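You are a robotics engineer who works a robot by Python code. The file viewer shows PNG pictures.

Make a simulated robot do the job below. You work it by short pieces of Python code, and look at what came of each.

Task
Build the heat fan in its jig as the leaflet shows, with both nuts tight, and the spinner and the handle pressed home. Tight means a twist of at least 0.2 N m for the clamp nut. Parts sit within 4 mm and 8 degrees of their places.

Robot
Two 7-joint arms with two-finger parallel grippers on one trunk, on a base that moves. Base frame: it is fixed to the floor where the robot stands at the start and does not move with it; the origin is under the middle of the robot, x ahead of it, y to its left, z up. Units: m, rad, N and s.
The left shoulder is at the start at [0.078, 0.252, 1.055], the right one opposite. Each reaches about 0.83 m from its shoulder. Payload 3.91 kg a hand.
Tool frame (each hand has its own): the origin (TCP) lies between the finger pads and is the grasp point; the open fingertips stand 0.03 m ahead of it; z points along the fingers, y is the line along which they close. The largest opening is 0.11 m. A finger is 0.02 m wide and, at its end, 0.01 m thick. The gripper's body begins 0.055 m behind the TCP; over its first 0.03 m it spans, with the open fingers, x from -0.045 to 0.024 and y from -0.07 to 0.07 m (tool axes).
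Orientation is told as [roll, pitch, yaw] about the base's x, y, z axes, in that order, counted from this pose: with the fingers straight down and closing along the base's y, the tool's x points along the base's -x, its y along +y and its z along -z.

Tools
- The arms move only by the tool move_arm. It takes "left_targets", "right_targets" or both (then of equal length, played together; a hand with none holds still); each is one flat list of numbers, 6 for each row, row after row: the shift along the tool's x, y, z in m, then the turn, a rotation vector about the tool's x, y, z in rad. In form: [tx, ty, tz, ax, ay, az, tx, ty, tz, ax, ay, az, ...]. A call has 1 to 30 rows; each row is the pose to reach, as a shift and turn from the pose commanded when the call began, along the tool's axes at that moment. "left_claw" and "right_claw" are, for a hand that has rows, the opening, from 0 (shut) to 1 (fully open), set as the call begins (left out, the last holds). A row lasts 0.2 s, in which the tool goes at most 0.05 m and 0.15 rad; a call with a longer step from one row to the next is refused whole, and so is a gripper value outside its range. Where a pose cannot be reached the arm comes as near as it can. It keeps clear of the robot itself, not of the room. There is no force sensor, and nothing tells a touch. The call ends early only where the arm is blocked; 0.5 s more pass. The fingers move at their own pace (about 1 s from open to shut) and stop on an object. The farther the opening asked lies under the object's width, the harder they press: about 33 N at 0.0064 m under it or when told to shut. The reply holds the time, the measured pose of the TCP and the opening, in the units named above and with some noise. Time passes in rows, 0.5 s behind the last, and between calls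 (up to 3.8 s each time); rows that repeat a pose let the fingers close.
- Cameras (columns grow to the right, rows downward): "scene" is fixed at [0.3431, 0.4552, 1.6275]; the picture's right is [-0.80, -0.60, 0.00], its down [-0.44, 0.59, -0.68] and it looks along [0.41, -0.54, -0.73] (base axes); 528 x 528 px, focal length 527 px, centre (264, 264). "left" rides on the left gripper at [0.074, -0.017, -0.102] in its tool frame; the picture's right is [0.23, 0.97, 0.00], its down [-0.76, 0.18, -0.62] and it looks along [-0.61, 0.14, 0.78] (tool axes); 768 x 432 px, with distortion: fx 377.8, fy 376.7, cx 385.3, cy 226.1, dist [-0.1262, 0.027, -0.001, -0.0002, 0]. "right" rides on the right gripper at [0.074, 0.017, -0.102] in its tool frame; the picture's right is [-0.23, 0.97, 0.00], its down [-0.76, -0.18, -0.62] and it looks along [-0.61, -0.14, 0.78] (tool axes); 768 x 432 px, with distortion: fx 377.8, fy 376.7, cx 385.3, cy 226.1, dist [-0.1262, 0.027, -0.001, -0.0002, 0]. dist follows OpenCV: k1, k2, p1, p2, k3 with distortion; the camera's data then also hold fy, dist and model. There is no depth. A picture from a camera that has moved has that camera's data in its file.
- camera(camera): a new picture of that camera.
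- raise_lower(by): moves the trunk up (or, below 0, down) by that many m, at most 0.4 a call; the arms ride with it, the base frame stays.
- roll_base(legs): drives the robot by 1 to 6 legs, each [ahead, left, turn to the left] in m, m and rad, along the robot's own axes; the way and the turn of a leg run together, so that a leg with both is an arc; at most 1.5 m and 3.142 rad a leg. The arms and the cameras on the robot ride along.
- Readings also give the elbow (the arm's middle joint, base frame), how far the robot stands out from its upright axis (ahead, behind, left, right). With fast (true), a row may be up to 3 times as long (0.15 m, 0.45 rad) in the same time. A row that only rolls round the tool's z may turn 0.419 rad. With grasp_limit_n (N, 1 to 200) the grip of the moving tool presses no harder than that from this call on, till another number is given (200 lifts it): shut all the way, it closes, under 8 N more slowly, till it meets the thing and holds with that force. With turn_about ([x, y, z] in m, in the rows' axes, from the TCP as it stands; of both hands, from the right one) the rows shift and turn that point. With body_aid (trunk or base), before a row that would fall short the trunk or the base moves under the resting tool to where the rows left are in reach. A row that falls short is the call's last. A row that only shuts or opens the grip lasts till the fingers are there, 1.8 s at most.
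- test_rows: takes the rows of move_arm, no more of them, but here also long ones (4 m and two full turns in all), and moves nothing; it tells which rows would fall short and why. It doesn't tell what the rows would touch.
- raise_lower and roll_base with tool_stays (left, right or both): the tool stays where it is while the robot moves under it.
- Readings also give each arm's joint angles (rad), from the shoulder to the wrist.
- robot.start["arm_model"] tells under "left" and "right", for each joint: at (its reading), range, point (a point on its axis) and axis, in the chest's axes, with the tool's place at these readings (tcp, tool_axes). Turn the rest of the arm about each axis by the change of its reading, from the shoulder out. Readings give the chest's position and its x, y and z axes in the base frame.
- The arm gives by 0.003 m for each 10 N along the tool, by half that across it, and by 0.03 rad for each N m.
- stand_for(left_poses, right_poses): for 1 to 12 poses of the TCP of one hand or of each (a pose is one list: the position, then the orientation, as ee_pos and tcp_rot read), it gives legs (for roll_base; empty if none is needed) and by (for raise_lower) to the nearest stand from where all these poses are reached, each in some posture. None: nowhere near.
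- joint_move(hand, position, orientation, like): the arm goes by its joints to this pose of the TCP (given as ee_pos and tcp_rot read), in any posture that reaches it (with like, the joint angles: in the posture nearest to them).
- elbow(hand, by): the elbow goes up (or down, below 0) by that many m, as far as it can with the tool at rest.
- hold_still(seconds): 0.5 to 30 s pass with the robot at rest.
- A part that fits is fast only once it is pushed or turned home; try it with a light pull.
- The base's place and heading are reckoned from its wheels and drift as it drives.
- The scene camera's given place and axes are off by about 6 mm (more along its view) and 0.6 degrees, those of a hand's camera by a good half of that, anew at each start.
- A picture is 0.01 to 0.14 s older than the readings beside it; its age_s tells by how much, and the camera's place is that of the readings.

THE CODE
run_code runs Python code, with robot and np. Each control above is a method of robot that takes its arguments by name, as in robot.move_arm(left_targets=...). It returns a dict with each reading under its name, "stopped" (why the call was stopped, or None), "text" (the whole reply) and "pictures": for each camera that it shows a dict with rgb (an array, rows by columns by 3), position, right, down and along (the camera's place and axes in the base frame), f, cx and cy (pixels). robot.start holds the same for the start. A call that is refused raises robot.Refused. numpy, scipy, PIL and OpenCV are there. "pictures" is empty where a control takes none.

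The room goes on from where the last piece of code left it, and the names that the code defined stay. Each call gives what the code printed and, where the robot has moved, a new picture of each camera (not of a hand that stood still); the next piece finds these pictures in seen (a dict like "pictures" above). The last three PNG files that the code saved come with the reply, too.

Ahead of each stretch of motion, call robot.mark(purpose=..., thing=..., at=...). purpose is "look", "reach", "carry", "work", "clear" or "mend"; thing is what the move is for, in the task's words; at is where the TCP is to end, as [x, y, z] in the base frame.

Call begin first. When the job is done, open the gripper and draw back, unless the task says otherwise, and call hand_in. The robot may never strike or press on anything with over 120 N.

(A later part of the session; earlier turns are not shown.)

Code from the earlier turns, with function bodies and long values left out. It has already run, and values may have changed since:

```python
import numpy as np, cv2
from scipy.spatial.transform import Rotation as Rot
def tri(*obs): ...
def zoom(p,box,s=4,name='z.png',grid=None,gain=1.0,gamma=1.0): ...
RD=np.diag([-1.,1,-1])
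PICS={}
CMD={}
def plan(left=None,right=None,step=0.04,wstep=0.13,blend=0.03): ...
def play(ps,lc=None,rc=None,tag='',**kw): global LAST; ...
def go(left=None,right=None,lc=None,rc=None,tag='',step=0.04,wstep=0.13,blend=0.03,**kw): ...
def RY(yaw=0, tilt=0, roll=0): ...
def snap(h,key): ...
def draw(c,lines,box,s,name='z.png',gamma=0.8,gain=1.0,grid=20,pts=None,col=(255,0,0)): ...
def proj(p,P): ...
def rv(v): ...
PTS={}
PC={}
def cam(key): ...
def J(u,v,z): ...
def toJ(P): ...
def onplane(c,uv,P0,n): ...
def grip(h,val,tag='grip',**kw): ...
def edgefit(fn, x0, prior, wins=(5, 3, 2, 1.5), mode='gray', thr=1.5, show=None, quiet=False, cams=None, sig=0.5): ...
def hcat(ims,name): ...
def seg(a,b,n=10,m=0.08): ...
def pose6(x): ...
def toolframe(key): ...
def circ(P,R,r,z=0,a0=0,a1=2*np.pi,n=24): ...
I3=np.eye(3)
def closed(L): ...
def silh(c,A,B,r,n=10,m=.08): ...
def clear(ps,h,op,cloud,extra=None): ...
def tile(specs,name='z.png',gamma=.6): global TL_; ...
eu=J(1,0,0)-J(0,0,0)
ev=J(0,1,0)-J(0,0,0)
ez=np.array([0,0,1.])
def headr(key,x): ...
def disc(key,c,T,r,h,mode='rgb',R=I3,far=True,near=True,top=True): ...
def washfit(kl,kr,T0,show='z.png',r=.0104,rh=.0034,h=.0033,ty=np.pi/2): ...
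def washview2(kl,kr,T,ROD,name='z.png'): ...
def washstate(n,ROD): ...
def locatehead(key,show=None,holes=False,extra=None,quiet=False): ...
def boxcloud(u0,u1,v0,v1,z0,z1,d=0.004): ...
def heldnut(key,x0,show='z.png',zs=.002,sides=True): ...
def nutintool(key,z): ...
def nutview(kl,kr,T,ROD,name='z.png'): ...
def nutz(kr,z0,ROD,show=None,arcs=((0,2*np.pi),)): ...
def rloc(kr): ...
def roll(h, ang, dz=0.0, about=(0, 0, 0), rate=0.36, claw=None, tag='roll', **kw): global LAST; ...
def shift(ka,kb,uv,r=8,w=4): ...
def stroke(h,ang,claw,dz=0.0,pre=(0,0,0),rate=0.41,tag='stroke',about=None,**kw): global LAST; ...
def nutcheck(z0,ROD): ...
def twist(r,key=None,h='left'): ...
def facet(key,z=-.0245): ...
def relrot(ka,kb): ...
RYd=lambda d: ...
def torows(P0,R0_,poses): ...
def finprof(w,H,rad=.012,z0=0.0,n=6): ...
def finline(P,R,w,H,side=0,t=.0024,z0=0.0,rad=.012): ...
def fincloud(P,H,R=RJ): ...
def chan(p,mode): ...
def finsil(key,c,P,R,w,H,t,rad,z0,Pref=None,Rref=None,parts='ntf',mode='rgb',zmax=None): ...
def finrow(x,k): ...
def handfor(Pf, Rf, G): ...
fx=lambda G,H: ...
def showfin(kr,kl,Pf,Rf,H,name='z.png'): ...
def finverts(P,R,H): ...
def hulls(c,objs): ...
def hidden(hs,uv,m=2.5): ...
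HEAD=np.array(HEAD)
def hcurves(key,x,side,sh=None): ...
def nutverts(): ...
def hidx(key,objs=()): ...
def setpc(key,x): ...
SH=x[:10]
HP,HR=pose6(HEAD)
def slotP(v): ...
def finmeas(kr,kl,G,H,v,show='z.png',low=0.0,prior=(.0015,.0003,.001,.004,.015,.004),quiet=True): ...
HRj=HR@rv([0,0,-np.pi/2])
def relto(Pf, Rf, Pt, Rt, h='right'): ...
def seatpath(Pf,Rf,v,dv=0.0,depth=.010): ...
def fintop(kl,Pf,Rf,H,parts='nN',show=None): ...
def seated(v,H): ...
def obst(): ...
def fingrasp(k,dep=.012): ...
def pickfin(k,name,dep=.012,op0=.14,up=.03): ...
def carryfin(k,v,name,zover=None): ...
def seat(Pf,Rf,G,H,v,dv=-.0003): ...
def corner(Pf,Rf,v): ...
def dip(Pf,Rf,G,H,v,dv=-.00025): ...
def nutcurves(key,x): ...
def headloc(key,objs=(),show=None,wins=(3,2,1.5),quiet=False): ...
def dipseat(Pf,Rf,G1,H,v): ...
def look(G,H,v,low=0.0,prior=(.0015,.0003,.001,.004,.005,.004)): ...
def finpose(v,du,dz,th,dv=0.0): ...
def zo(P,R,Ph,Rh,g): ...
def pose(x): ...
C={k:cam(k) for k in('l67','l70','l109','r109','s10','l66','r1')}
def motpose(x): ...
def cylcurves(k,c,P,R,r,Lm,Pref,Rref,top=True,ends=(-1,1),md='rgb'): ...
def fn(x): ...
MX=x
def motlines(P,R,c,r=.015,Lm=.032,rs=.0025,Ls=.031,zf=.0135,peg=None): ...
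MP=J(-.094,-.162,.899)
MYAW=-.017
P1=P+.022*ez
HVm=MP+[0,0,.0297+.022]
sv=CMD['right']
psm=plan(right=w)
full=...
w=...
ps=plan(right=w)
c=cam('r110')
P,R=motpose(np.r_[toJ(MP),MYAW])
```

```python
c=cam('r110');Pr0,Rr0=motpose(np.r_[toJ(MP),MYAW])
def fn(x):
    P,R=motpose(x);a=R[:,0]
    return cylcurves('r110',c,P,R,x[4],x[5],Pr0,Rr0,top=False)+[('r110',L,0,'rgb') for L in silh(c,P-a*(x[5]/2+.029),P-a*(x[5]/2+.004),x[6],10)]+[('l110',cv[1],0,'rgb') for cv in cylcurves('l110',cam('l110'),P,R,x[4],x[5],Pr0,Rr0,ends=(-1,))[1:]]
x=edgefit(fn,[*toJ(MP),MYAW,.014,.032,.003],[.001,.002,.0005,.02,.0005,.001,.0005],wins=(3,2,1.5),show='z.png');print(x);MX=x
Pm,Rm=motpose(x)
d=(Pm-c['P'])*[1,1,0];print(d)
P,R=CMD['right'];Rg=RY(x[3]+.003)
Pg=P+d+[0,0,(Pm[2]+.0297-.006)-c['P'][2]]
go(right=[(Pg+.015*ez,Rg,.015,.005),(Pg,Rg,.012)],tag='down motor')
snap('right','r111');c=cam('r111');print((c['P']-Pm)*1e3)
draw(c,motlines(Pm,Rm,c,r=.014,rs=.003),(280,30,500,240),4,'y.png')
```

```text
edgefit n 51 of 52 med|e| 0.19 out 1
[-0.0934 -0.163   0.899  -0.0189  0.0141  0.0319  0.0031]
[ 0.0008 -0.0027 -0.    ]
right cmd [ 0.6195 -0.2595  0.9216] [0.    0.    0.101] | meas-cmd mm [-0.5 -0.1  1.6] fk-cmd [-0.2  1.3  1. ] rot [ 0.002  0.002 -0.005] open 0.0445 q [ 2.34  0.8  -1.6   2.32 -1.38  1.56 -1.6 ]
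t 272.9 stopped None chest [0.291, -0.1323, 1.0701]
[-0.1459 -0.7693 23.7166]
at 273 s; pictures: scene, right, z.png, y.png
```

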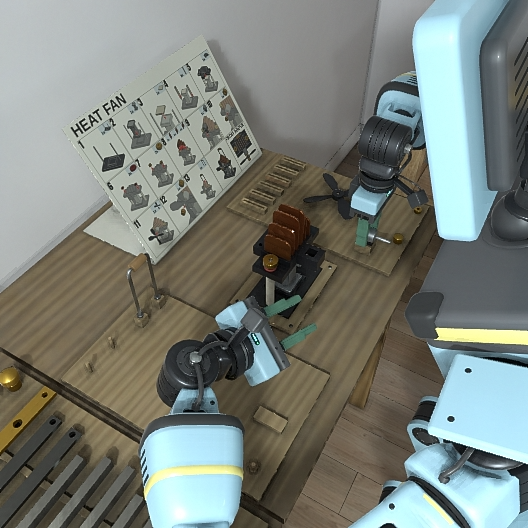

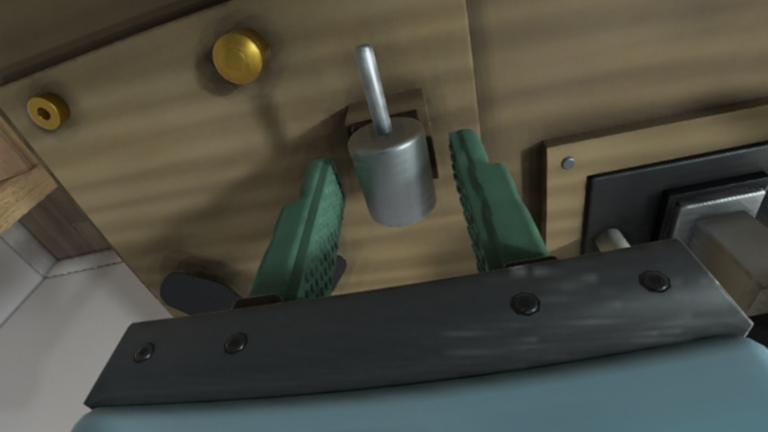

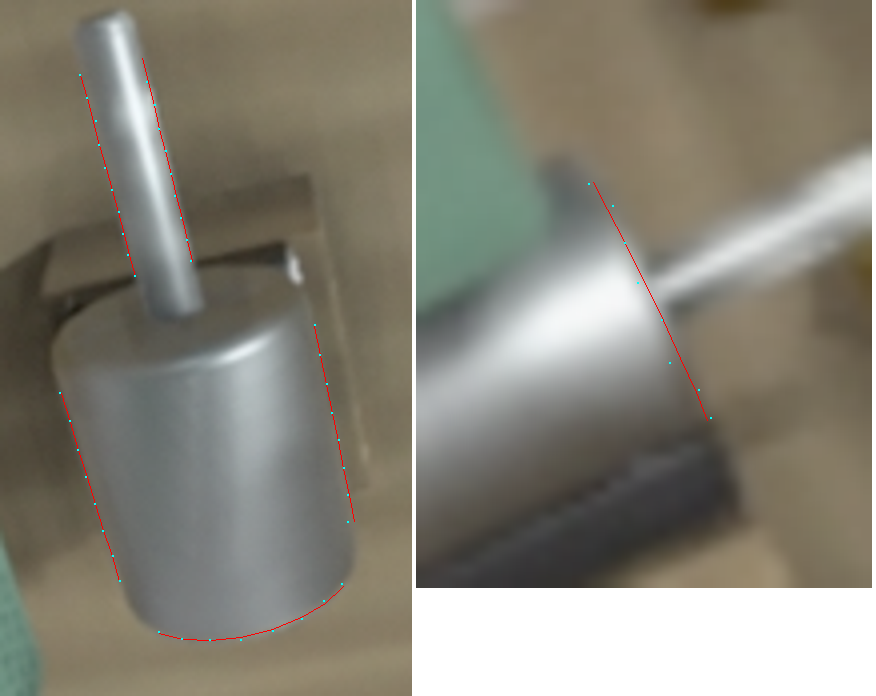

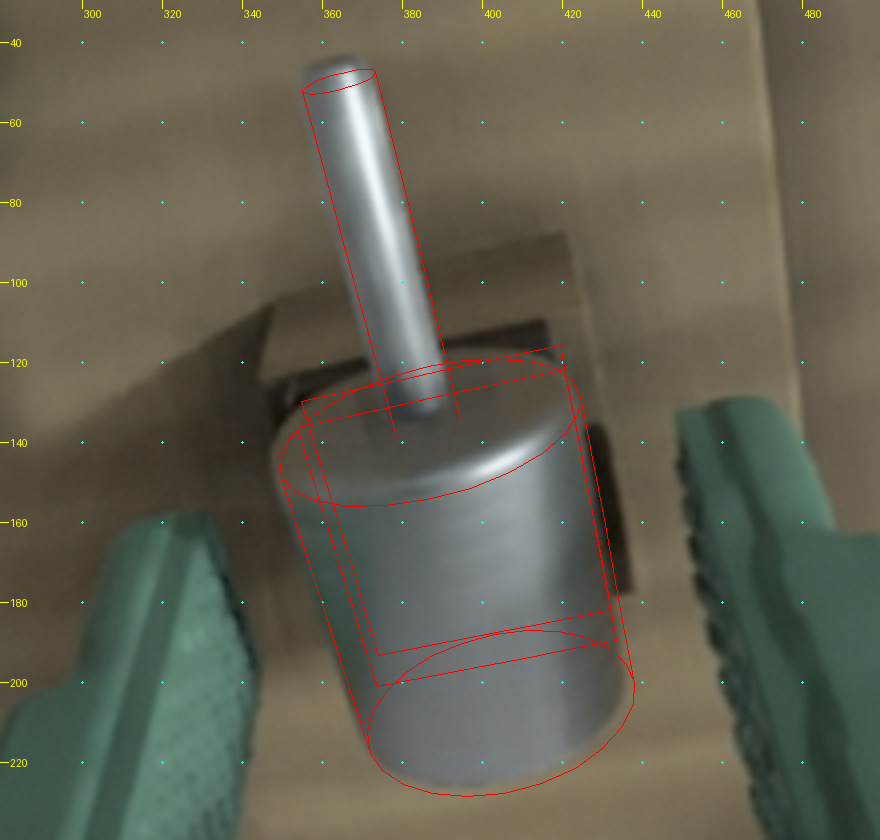

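```python
grip('right',0.0,grasp_limit_n=25)
snap('right','r112')
def motinhand(k,G0,show=None):
    c=toolframe(k);c['R']=I3
    def pose(x): return RD@G0[0]+x[:3],RD@G0[1]@rv([0,x[3],x[4]])
    Pr0,Rr0=pose(np.zeros(5))
    def fn(x):
        P,R=pose(x);a=R[:,0]
        return cylcurves(k,c,P,R,.014,.032,Pr0,Rr0,top=False,ends=(1,))[2:]+[(k,L,0,'rgb') for L in silh(c,P-a*.045,P-a*.02,.003,10)]+[(k,circ(P-a*.016,R@rv([0,np.pi/2,0]),.0137,0,np.pi*1.5-.0,np.pi*.5+2*np.pi,12)[2:-2],0,'rgb')]
    x=edgefit(fn,np.zeros(5),[.002,.0005,.001,.005,.01],wins=(4,2.5,1.5),show=show,cams={k:c});P,R=pose(x);print((x*1e3).round(1),'in tool',(P*1e3).round(1))
    return RD.T@P,RD.T@R
GM=motinhand('r112',(np.array([0,0,.0237]),RD.T.copy()),show='z.png')
SK=HP+HR@[0,SH[4]*1e-3,SH[2]*1e-3];print(toJ(SK))
P,R=CMD['right']
Ph,Rh=handfor(SK+[0,0,.014+.028]-.0005*eu,HRj,GM);Ph=Ph-[0,.001,.0007]
w=[(P+.04*ez,R,.02,.012),(J(-.085,-.11,1.045),R,.045,.035),(Ph+.012*ez-.012*eu-.012*ev,Rh,.04,.015),(Ph,Rh,.015)]
ps=plan(right=w)
MC=np.concatenate([circ([u,0,0],rv([0,np.pi/2,0]),.014,n=12) for u in(-.016,0,.016)]+[seg([-.047,0,0],[-.016,0,0],6,0),np.array([[a,b,z] for a in(-.008,.008) for b in(-.008,.008) for z in(-.02,-.03,-.038)]),np.array([[a,b,-.014] for a in(-.016,.016) for b in(-.013,.013)])])
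print(clear(ps,'right',.028,obst(),GM[0]+MC@GM[1].T))
```

```text
right cmd [ 0.6195 -0.2595  0.9216] [0.    0.    0.101] | meas-cmd mm [-0.6 -0.1  1.7] fk-cmd [-0.1  1.7  1.6] rot [ 0.002  0.002 -0.003] open 0.027 q [ 2.34  0.8  -1.6   2.32 -1.38  1.56 -1.6 ]
t 274.0 stopped None chest [0.291, -0.1322, 1.0702]
edgefit n 36 of 36 med|e| 0.24 out 4
[-1.3  0.   0.7  1.  -9.9] in tool [ -1.3   0.  -23. ]
[-0.0484  0.0002  0.9696]
[42, 56, 56, 62, 52, 31, 14, 7, 3]
at 274 s; pictures: scene, right, z.png
```

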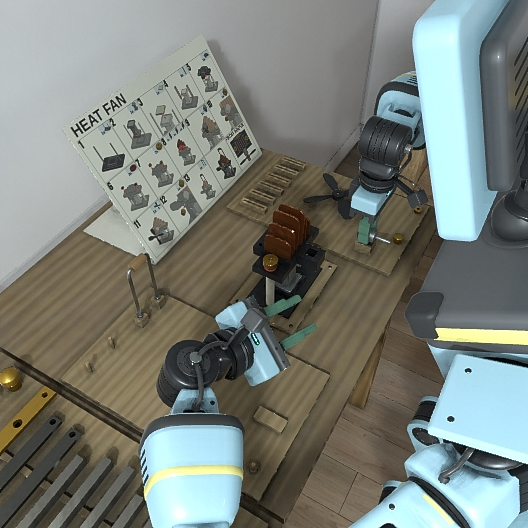

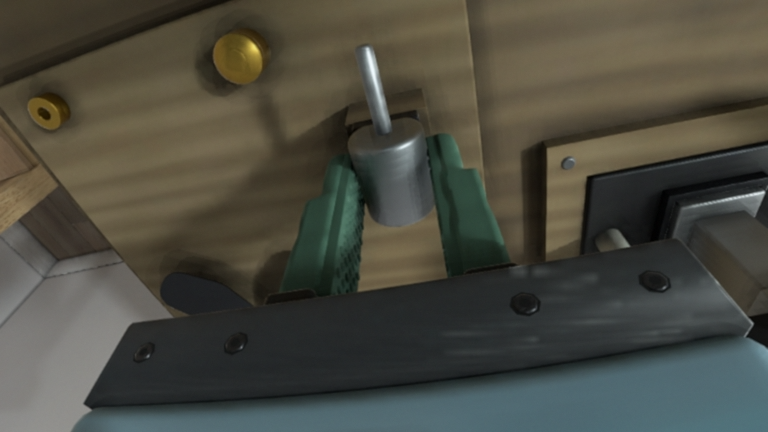

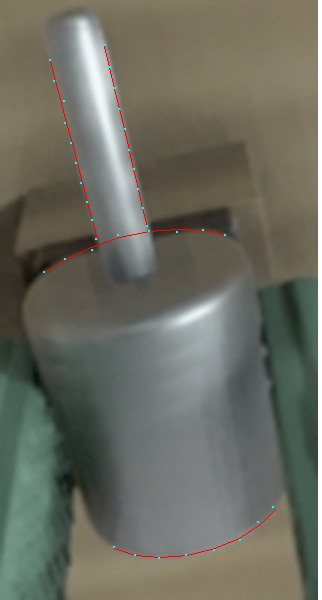

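```python
robot.mark(purpose='carry',thing='motor',at=(Ph-.028*ez).tolist())
play(ps,tag='carry motor')
snap('right','r113');snap('left','l113')
def motverts(P,R): return P+np.r_[MC[:36],MC[-4:]]@R.T
def pegverts(P,R,L=.02): return P+np.array([[a,b,z] for a in(-.008,.008) for b in(-.008,.008) for z in(-.014,-.014-L)])@R.T
c=cam('r113');Pm,Rm=c['P']+c['R']@GM[0],c['R']@GM[1]
headloc('r113',[motverts(Pm,Rm),pegverts(Pm,Rm)],show='x.png');headloc('l113',[motverts(Pm,Rm),pegverts(Pm,Rm)])
c=cam('r113');Pm,Rm=c['P']+c['R']@GM[0],c['R']@GM[1]
SKL=[SK+np.array([[-1,-1,0],[1,-1,0],[1,1,0],[-1,1,0],[-1,-1,0]])*.0083@HRj.T]
hcat([draw(c,motlines(Pm,Rm,c,r=.014,rs=.003,zf=.014,peg=(.008,.02))+SKL,(320,40,460,180),5,None,gamma=.55),draw(cam('l113'),motlines(Pm,Rm,cam('l113'),r=.014,rs=.003,zf=.014,peg=(.008,.02))+SKL,(160,0,290,120),6,None,gamma=.6)],'z.png')
```

```text
right cmd [ 0.6458 -0.0913  1.0339] [-0.004 -0.001  0.121] | meas-cmd mm [0.2 3.  0.8] fk-cmd [ 0.1  2.5 -0.4] rot [ 0.003  0.001 -0.005] open 0.027 q [ 2.52  0.24 -1.49  1.75 -1.18  1.66 -1.59]
t 276.2 stopped None chest [0.2905, -0.1332, 1.0703]
edgefit n 6 of 6 med|e| 0.44 out 1
headloc r113 [-1.9 -0.1 -0.3  0.1 -0.1 -0.4]
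edgefit n 27 of 27 med|e| 0.12 out 0
headloc l113 [-0.2  0.2 -0.7 -0.  -0.4 -0.1]
at 276 s; pictures: scene, right, x.png, z.png
```

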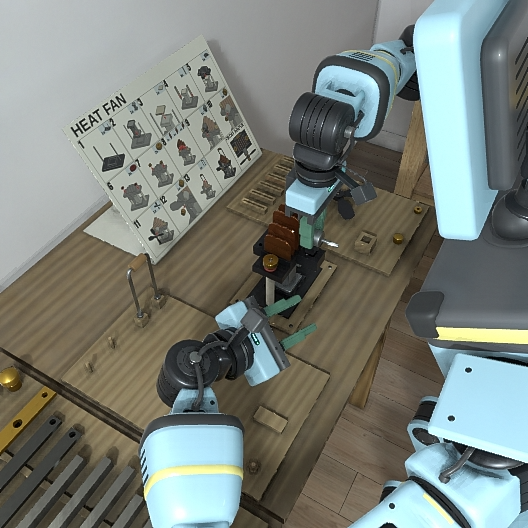

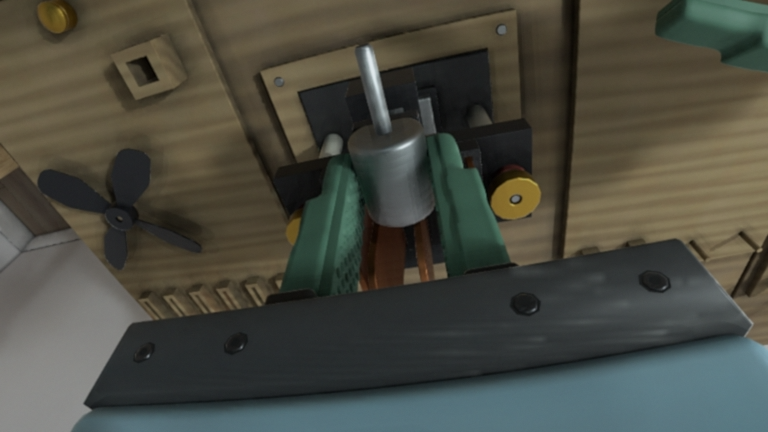

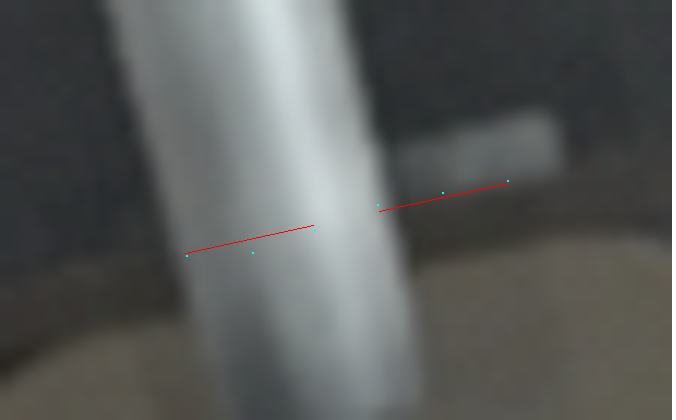

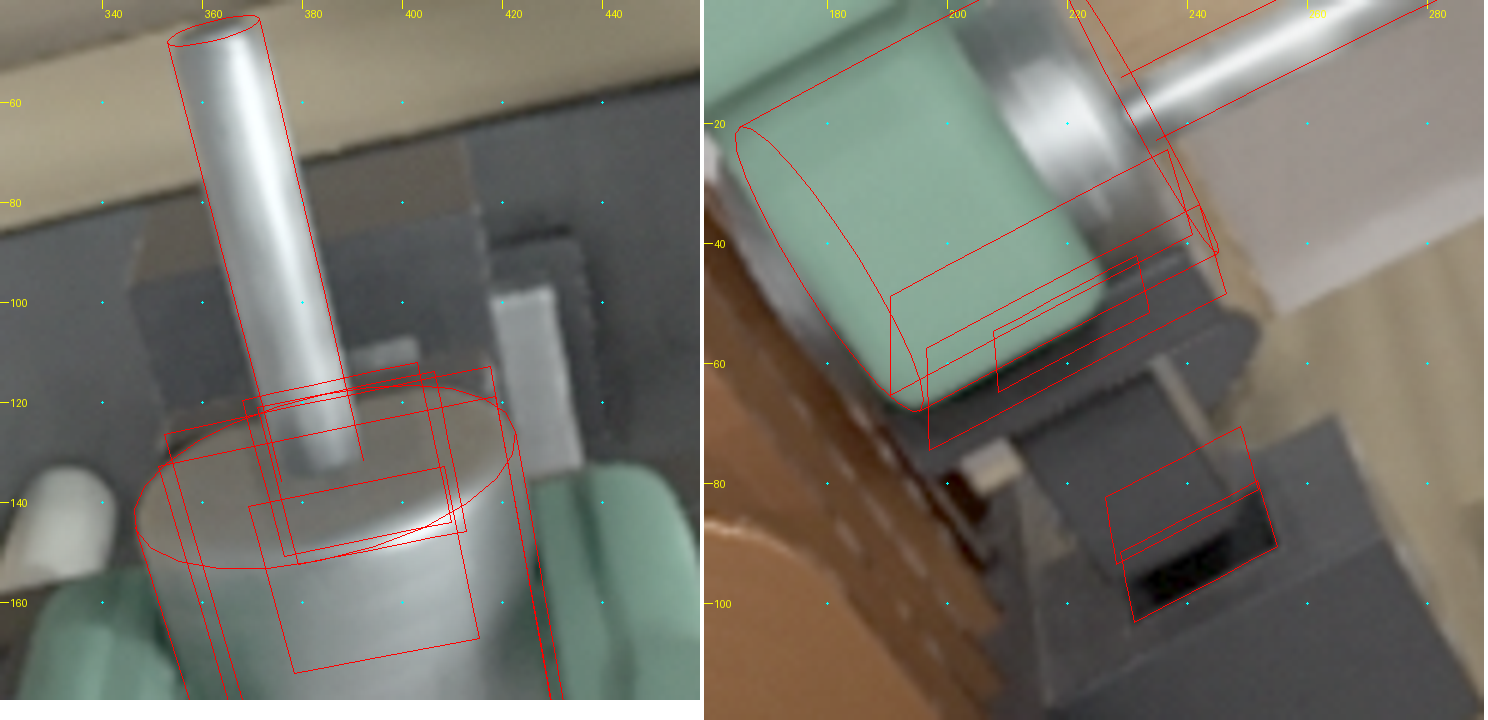

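```python
PC.pop('r113')
c=cam('r113')
for nme in('s_nr','s_nl'): print(nme,proj(c,PTS[nme]))
def screwcurves(k,x):
    P0,R0h=pose6(HEAD);P,R=pose6(x[:6]);T=lambda p:P+R@R0h.T@(p-P0)
    return [(k,circ(T(PTS[n]),I3,.003,n=12),0,'rgb') for n in('s_nr','s_nl')]
def blockcurves(k,x,sides='nlr'):
    P,R=pose6(x[:6]);W=lambda p:P+R@(np.array(p,float)*1e-3);z=SH[2];o=[]
    if 'n' in sides:o+=[(k,seg(W([-16,66,z]),W([-6,66,z]),5),0,'rgb'),(k,seg(W([5,66,z]),W([16,66,z]),5),0,'rgb')]
    if 'l' in sides:o+=[(k,seg(W([16,66,z]),W([16,54,z]),5),0,'rgb')]
    if 'r' in sides:o+=[(k,seg(W([-16,66,z]),W([-16,54,z]),5),0,'rgb')]
    return o
x=edgefit(lambda x:screwcurves('r113',x)+nutcurves('r113',x)[:1]+blockcurves('r113',x),HEAD,[.001,.001,.001,.002,.002,.003],wins=(3,2,1.5),show='x.png');setpc('r113',x);print(PC['r113']*1e3)
zoom(PICS['l113'],(190,30,270,110),13,'z.png',grid=5,gamma=.5)
```

```text
s_nr [[279.0472  81.504 ]]
s_nl [[501.9408  29.0257]]
edgefit n 55 of 56 med|e| 0.27 out 5
[ 2.0348 -0.1224 -1.1751  3.6122  9.4368  8.126 ]
at 276 s; pictures: x.png, z.png
```

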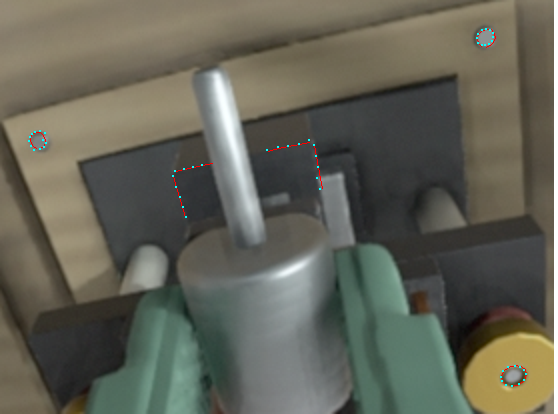

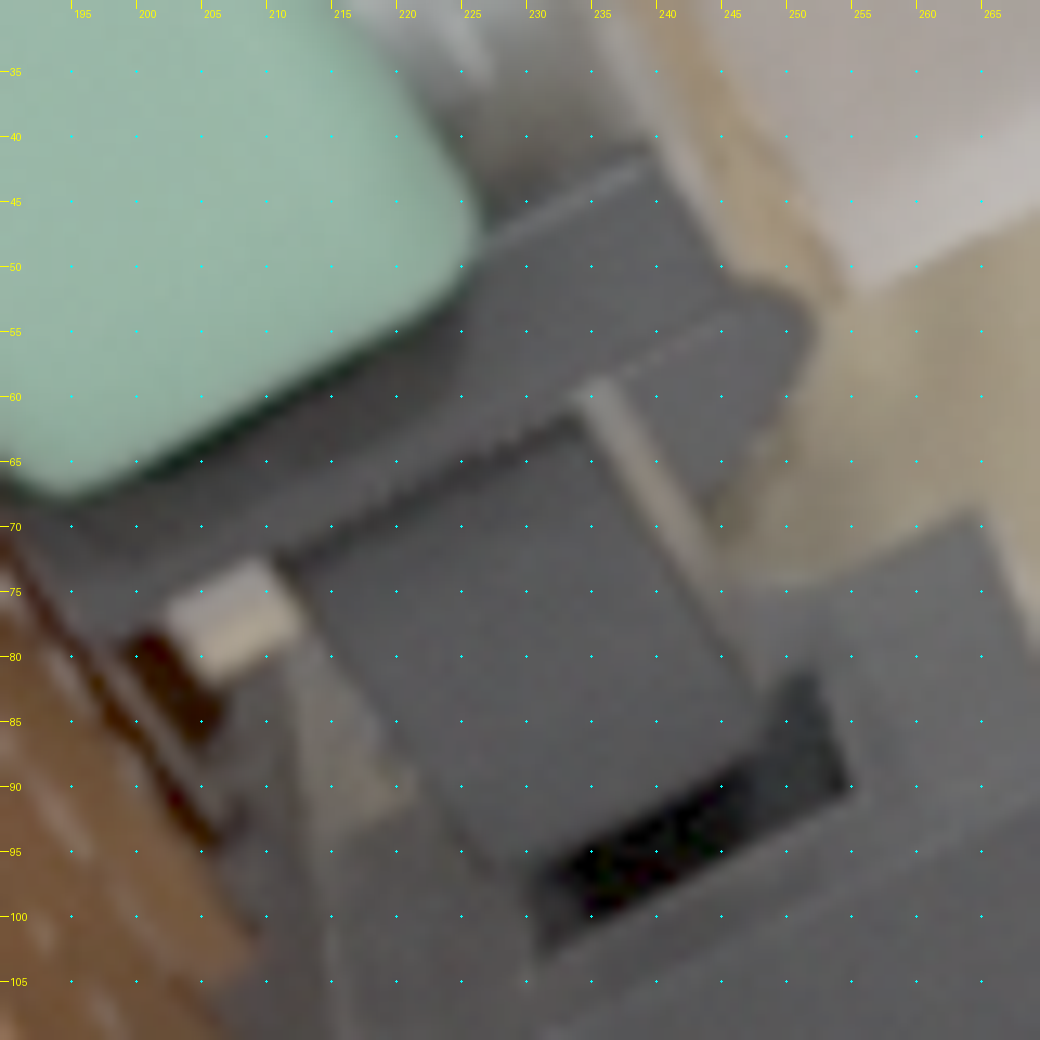

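```python
BK=[16.,66.,.0035]
def blockcurves(k,x,sides='nlr',bk=None,gap=True):
    xb,yb=(BK if bk is None else bk)[:2]
    P,R=pose6(x[:6]);W=lambda p:P+R@(np.array(p,float)*1e-3);z=SH[2];o=[]
    if 'n' in sides:o+=[(k,seg(W([-xb,yb,z]),W([-6,yb,z]),5),0,'rgb'),(k,seg(W([5,yb,z]),W([xb,yb,z]),5),0,'rgb')]
    if 'l' in sides:o+=[(k,seg(W([xb,yb,z]),W([xb,54,z]),5),0,'rgb')]
    if 'r' in sides:o+=[(k,seg(W([-xb,yb,z]),W([-xb,54,z]),5),0,'rgb')]
    return o
def screwcurves(k,x,r=.0035):
    P0,R0h=pose6(HEAD);P,R=pose6(x[:6]);T=lambda p:P+R@R0h.T@(p-P0)
    return [(k,circ(T(PTS[n]),I3,r,n=12),0,'rgb') for n in('s_nr','s_nl')]
x=edgefit(lambda x:blockcurves('l73',HEAD,'nlr',x)+blockcurves('l79',HEAD,'nlr',x)+blockcurves('r94',HEAD,'lr',x)+blockcurves('r93',HEAD,'lr',x)+blockcurves('r64',HEAD,'nlr',x),[16,66],[1,1],wins=(3,2,1.5),show='y.png');print(x);BK=list(x)
PC.pop('r113')
x=edgefit(lambda x:screwcurves('r113',x,x[6])+nutcurves('r113',x)[:1]+blockcurves('r113',x),[*HEAD,.0037],[.001,.001,.001,.002,.002,.003,.0005],wins=(3,2,1.5),show='x.png');setpc('r113',x);print(PC['r113']*1e3,x[6])
```

```text
edgefit n 76 of 80 med|e| 0.2 out 11
[15.753  66.9003]
edgefit n 55 of 56 med|e| 0.23 out 3
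[ 0.604  -0.3084 -0.6914  4.2771  1.1437  5.6136] 0.0030295909756999397
at 276 s; pictures: x.png
```

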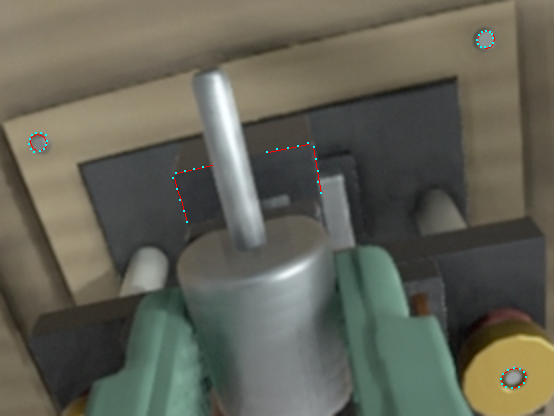

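```python
cr,cl=cam('r113'),cam('l113');P0,R0m=cr['P']+cr['R']@GM[0],cr['R']@GM[1]
def mpose(x): return P0+R0m@x[:3],R0m@rv(x[3:6])
def fn(x):
    P,R=mpose(x);a=R[:,0];k='r113'
    o=cylcurves(k,cr,P,R,.014,.032,P0,R0m,top=False,ends=(1,))[2:]+[(k,L,0,'rgb') for L in silh(cr,P-a*.045,P-a*.02,.003,10)]+[(k,circ(P-a*.016,R@rv([0,np.pi/2,0]),.0137,0,np.pi*1.5,np.pi*2.5,12)[2:-2],0,'rgb')]
    k='l113';o+=[(k,L,0,'rgb') for L in silh(cl,P-a*.031,P-a*.018,.003,8)]+[(k,cv[1][:5],0,'rgb') for cv in cylcurves(k,cl,P,R,.014,.032,P0,R0m,ends=(-1,))[1:]]
    return o
x=edgefit(fn,np.zeros(6),[.001,.0005,.001,.002,.004,.005],wins=(3,2,1.5),show='z.png');print(x*1e3)
Pm,Rm=mpose(x);print('motor rel socket',HRj.T@(Pm-SK)*1e3,Rot.from_matrix(HRj.T@Rm).as_rotvec())
for nm,uv,y in [('peg near top',(233.7,60.7),.0078),('peg near low',(247,83),.0078),('peg far top',(209.5,72.7),.0078),('peg far low',(224.5,93.5),.0078),('peg bottom',(232,95.5),.007),('peg bottom',(246.5,88),.007),('foot bottom',(203,76),.013),('foot bottom',(236,58.5),.013),('foot near',(243,46.5),.013),('foot top',(233,45),.013)]:
    X=onplane(cl,uv,Pm+Rm@[0,y,0],Rm[:,1]);print(nm,(Rm.T@(X-Pm)*1e3).round(1),(HRj.T@(X-SK)*1e3).round(1))
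```

```text
edgefit n 43 of 52 med|e| 0.29 out 2
[ 0.4658  0.055  -0.4265  0.0145 -1.1406  2.2369]
motor rel socket [ 1.0108  1.3703 40.0937] [0.0072 0.0008 0.0023]
peg near top [ -8.    7.8 -17.9] [-7.   9.3 22.3]
peg near low [ -7.7   7.8 -33.1] [-6.7  9.4  7.1]
peg far top [  7.4   7.8 -17.4] [ 8.4  9.3 22.7]
peg far low [  7.1   7.8 -32.3] [8.  9.4 7.9]
peg bottom [  4.2   7.  -35.9] [5.1 8.6 4.2]
peg bottom [ -5.7   7.  -36. ] [-4.7  8.6  4.1]
foot bottom [ 10.5  13.  -15.5] [11.5 14.5 24.7]
foot bottom [-10.3  13.  -15.6] [-9.4 14.5 24.6]
foot near [-17.1  13.  -11.6] [-16.1  14.4  28.6]
foot top [-12.8  13.   -8.4] [-11.8  14.4  31.8]
at 276 s; pictures: z.png
```

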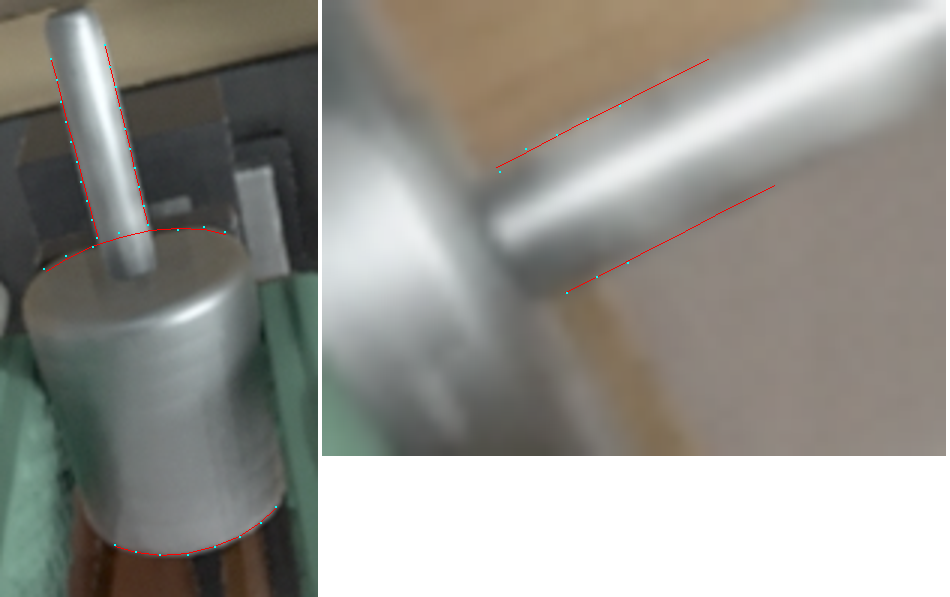

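```python
GM=(cr['R'].T@(Pm-cr['P']),cr['R'].T@Rm)
Rt=HRj@rv([.002,0,0]);base=SK+.0003*eu
a=relto(Pm,Rm,base+.0375*ez,Rt);b=relto(Pm,Rm,base+.030*ez,Rt)
go(right=[(*a,.004,0),(*b,.004)],tag='peg in')
snap('right','r114');snap('left','l114')
def motcheck(kr,kl):
    c=cam(kr);Pm,Rm=c['P']+c['R']@GM[0],c['R']@GM[1]
    x=edgefit(lambda x:screwcurves(kr,x,.003)+nutcurves(kr,x)[:1]+blockcurves(kr,x),HEAD,[.001,.001,.001,.002,.002,.003],wins=(3,2,1.5),quiet=True);setpc(kr,x)
    c=cam(kr);Pm,Rm=c['P']+c['R']@GM[0],c['R']@GM[1];print('motor rel socket',(HRj.T@(Pm-SK)*1e3).round(2),Rot.from_matrix(HRj.T@Rm).as_rotvec().round(3))
    PC[kl]=PC['l113'];cl=cam(kl)
    draw(cl,motlines(Pm,Rm,cl,r=.014,rs=.003,zf=.0155,peg=(.0077,.0205))+SKL,(170,10,300,130),7,'z.png',gamma=.6);return Pm,Rm
Pm,Rm=motcheck('r114','l114')
```

```text
right cmd [ 0.6452 -0.0928  1.0238] [-0.009 -0.002  0.119] | meas-cmd mm [-0.2  1.9  1.2] fk-cmd [1.5 1.3 1.4] rot [ 0.011  0.004 -0.003] open 0.027 q [ 2.52  0.26 -1.52  1.78 -1.18  1.63 -1.59]
t 277.3 stopped None chest [0.2911, -0.1326, 1.0704]
motor rel socket [ 0.57 -0.82 30.6 ] [0.01  0.001 0.001]
at 277 s; pictures: scene, right, z.png
```

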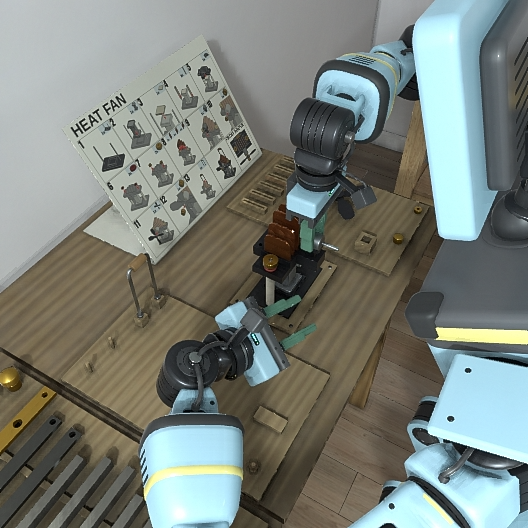

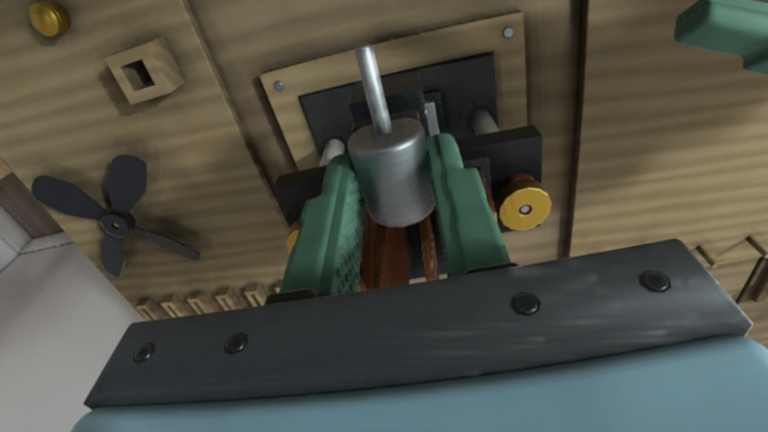

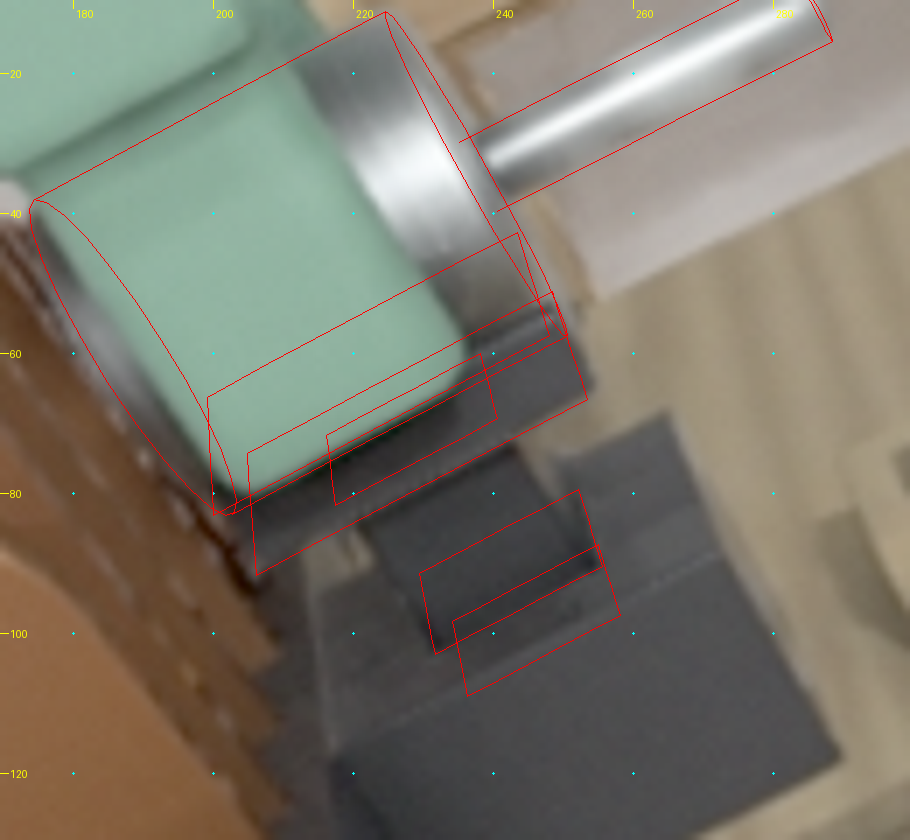

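```python
P,R=CMD['right']
go(right=[(P+.0006*ev-.0002*eu-.003*ez,R,.004,0),(P+.0006*ev-.0002*eu-.0175*ez,R,.005)],tag='motor down')
snap('right','r115');snap('left','l115');Pm,Rm=motcheck('r115','l115')
```

```text
right cmd [ 0.6449 -0.0922  1.0063] [-0.009 -0.002  0.119] | meas-cmd mm [1.4 1.9 3.5] fk-cmd [1.1 1.3 3.2] rot [ 0.004 -0.001 -0.004] open 0.027 q [ 2.5   0.25 -1.54  1.8  -1.21  1.62 -1.58]
t 278.5 stopped None chest [0.2909, -0.1328, 1.0705]
motor rel socket [ 0.29 -0.42 15.61] [ 0.003 -0.002 -0.001]
at 279 s; pictures: scene, right, z.png
```

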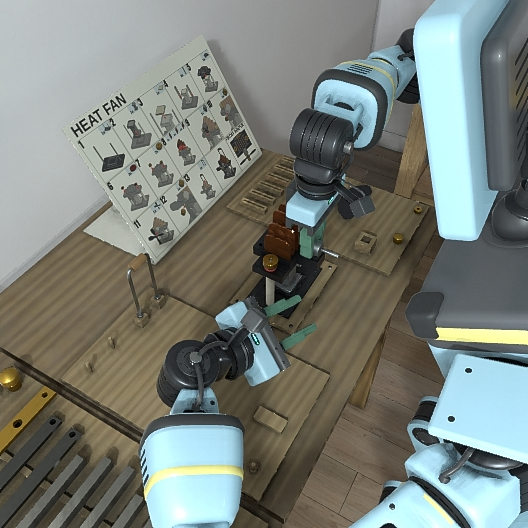

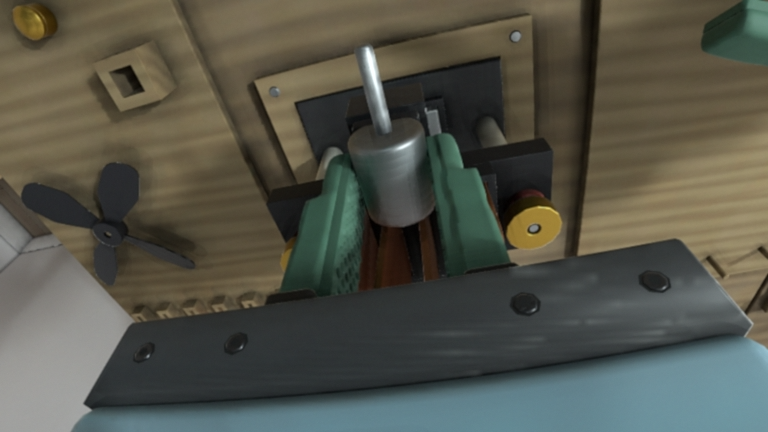

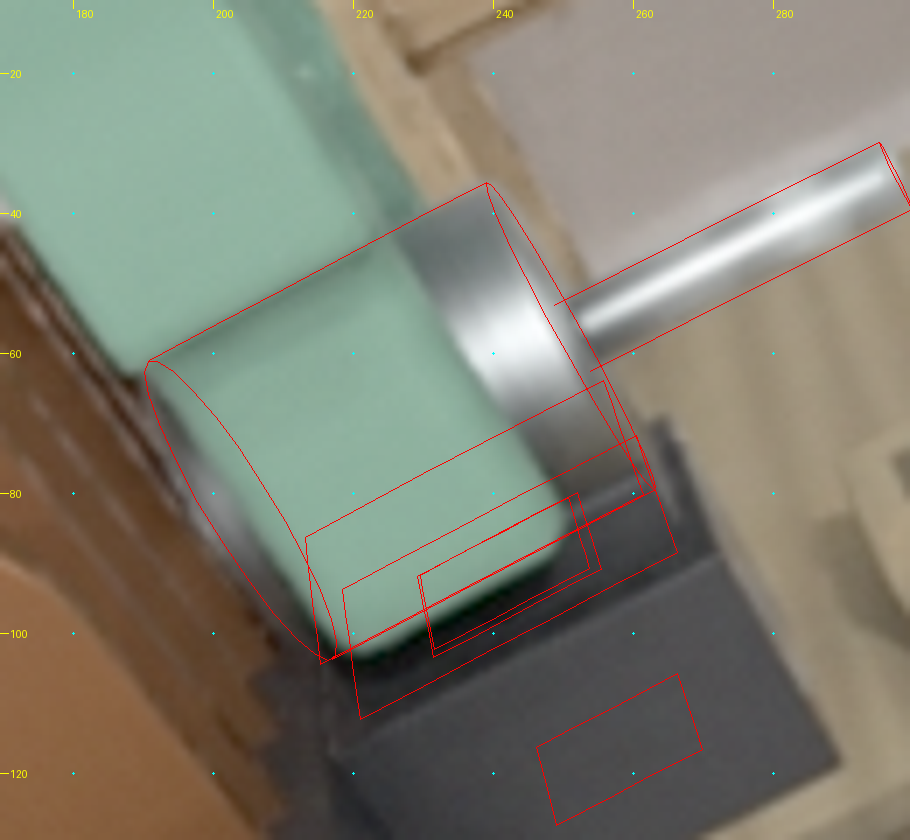

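```python
tile([('r111',(15,85,85,145),9),('r111',(200,20,285,95),9)],'z.png')
tile([('r115',(15,155,205,295),6)],'y.png')
tile([('r77',(20,65,220,225),5),('s12',(298,168,378,226),7)],'x.png')
```

```text
at 279 s; pictures: z.png, y.png, x.png
```

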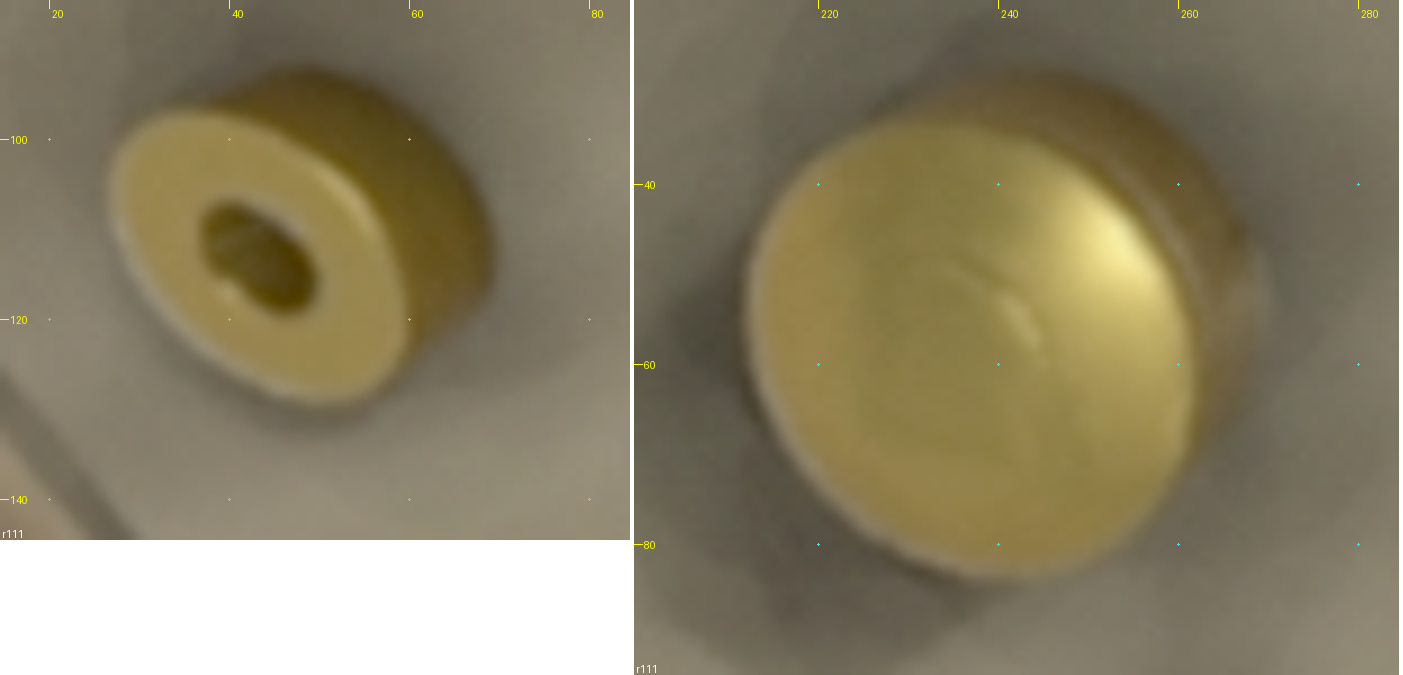

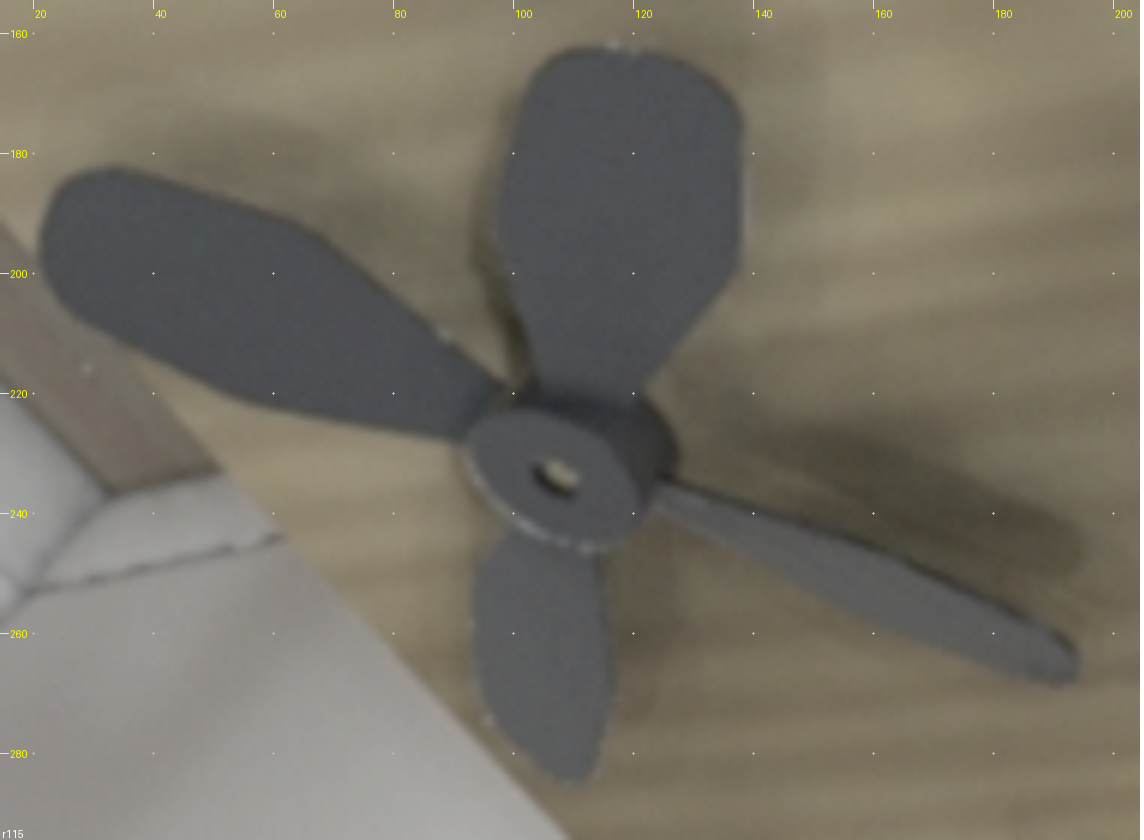

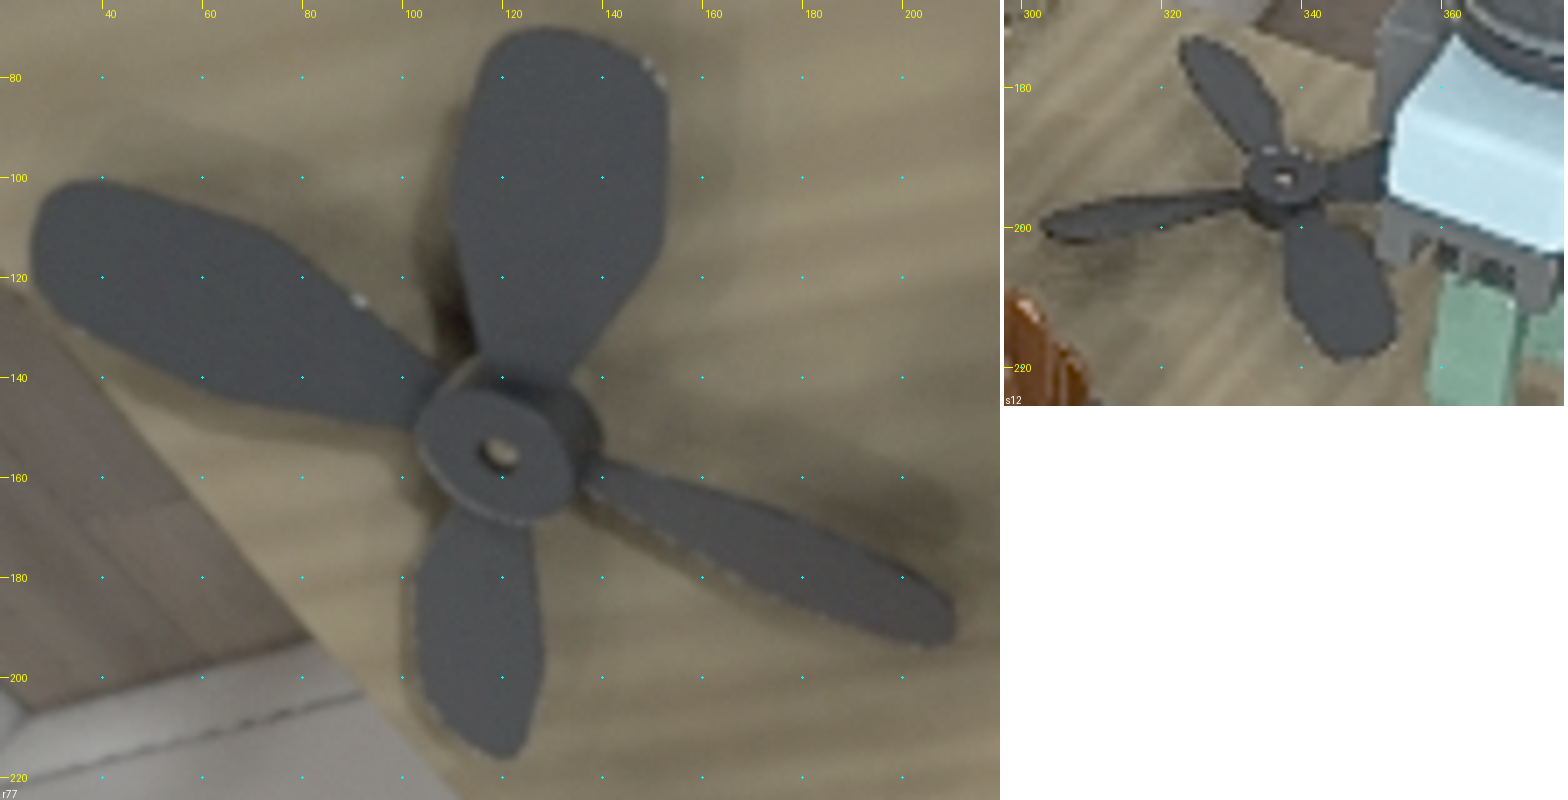

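```python
C={k:cam(k) for k in('r110','r111','r77','r115','r109','r1','l70','l109','s10','l110','r94')}
# collar
X,e=tri((C['r111'],(43.3,113)),(C['l70'],(42.5,203.5)),(C['s10'],(417.5,208.3)));print('collar',toJ(X),e)
def fn(x):
    T=np.array(x[:3]);o=[]
    for k in('r110','r111','l70'): o+=disc(k,C[k],T,x[3],x[4])+[(k,circ(T,I3,x[5],n=12),0,'rgb')]
    return o
x=edgefit(fn,[*X[:2],.868,.008,.008,.0034],[.002,.002,.002,.001,.001,.0005],wins=(4,2.5,1.5),show='z.png');print(toJ(x[:3]),x[3:],x[2]-x[4]);COL=x
# fan hub
def fn(x):
    T=np.array(x[:3]);o=[]
    for k in('r77','r115','r109','r1','r94'):
        v=C[k]['position']-T;a=np.arctan2(v[1],v[0])
        o+=[(k,circ(T,I3,x[3],n=20),0,'gray'),(k,circ(T,I3,x[3],-x[4],a-.1,a+.5,5),0,'rgb')]
    return o
x=edgefit(fn,[*PTS['fan'],.011,.012],[.002,.002,.002,.001,.002],wins=(3,2,1.5),show='y.png');print(toJ(x[:3]),x[3:]);HUB=x
```

```text
collar [-0.1501 -0.3252  0.8629] [0.0007, 0.0011, 0.0012]
edgefit n 103 of 144 med|e| 0.55 out 24
[-0.15   -0.3248  0.8674] [0.0065 0.0075 0.0043] 0.8599461432618177
edgefit n 109 of 125 med|e| 0.47 out 18
[ 0.0142 -0.2659  0.8815] [0.0127 0.008 ]
at 279 s; pictures: z.png
```

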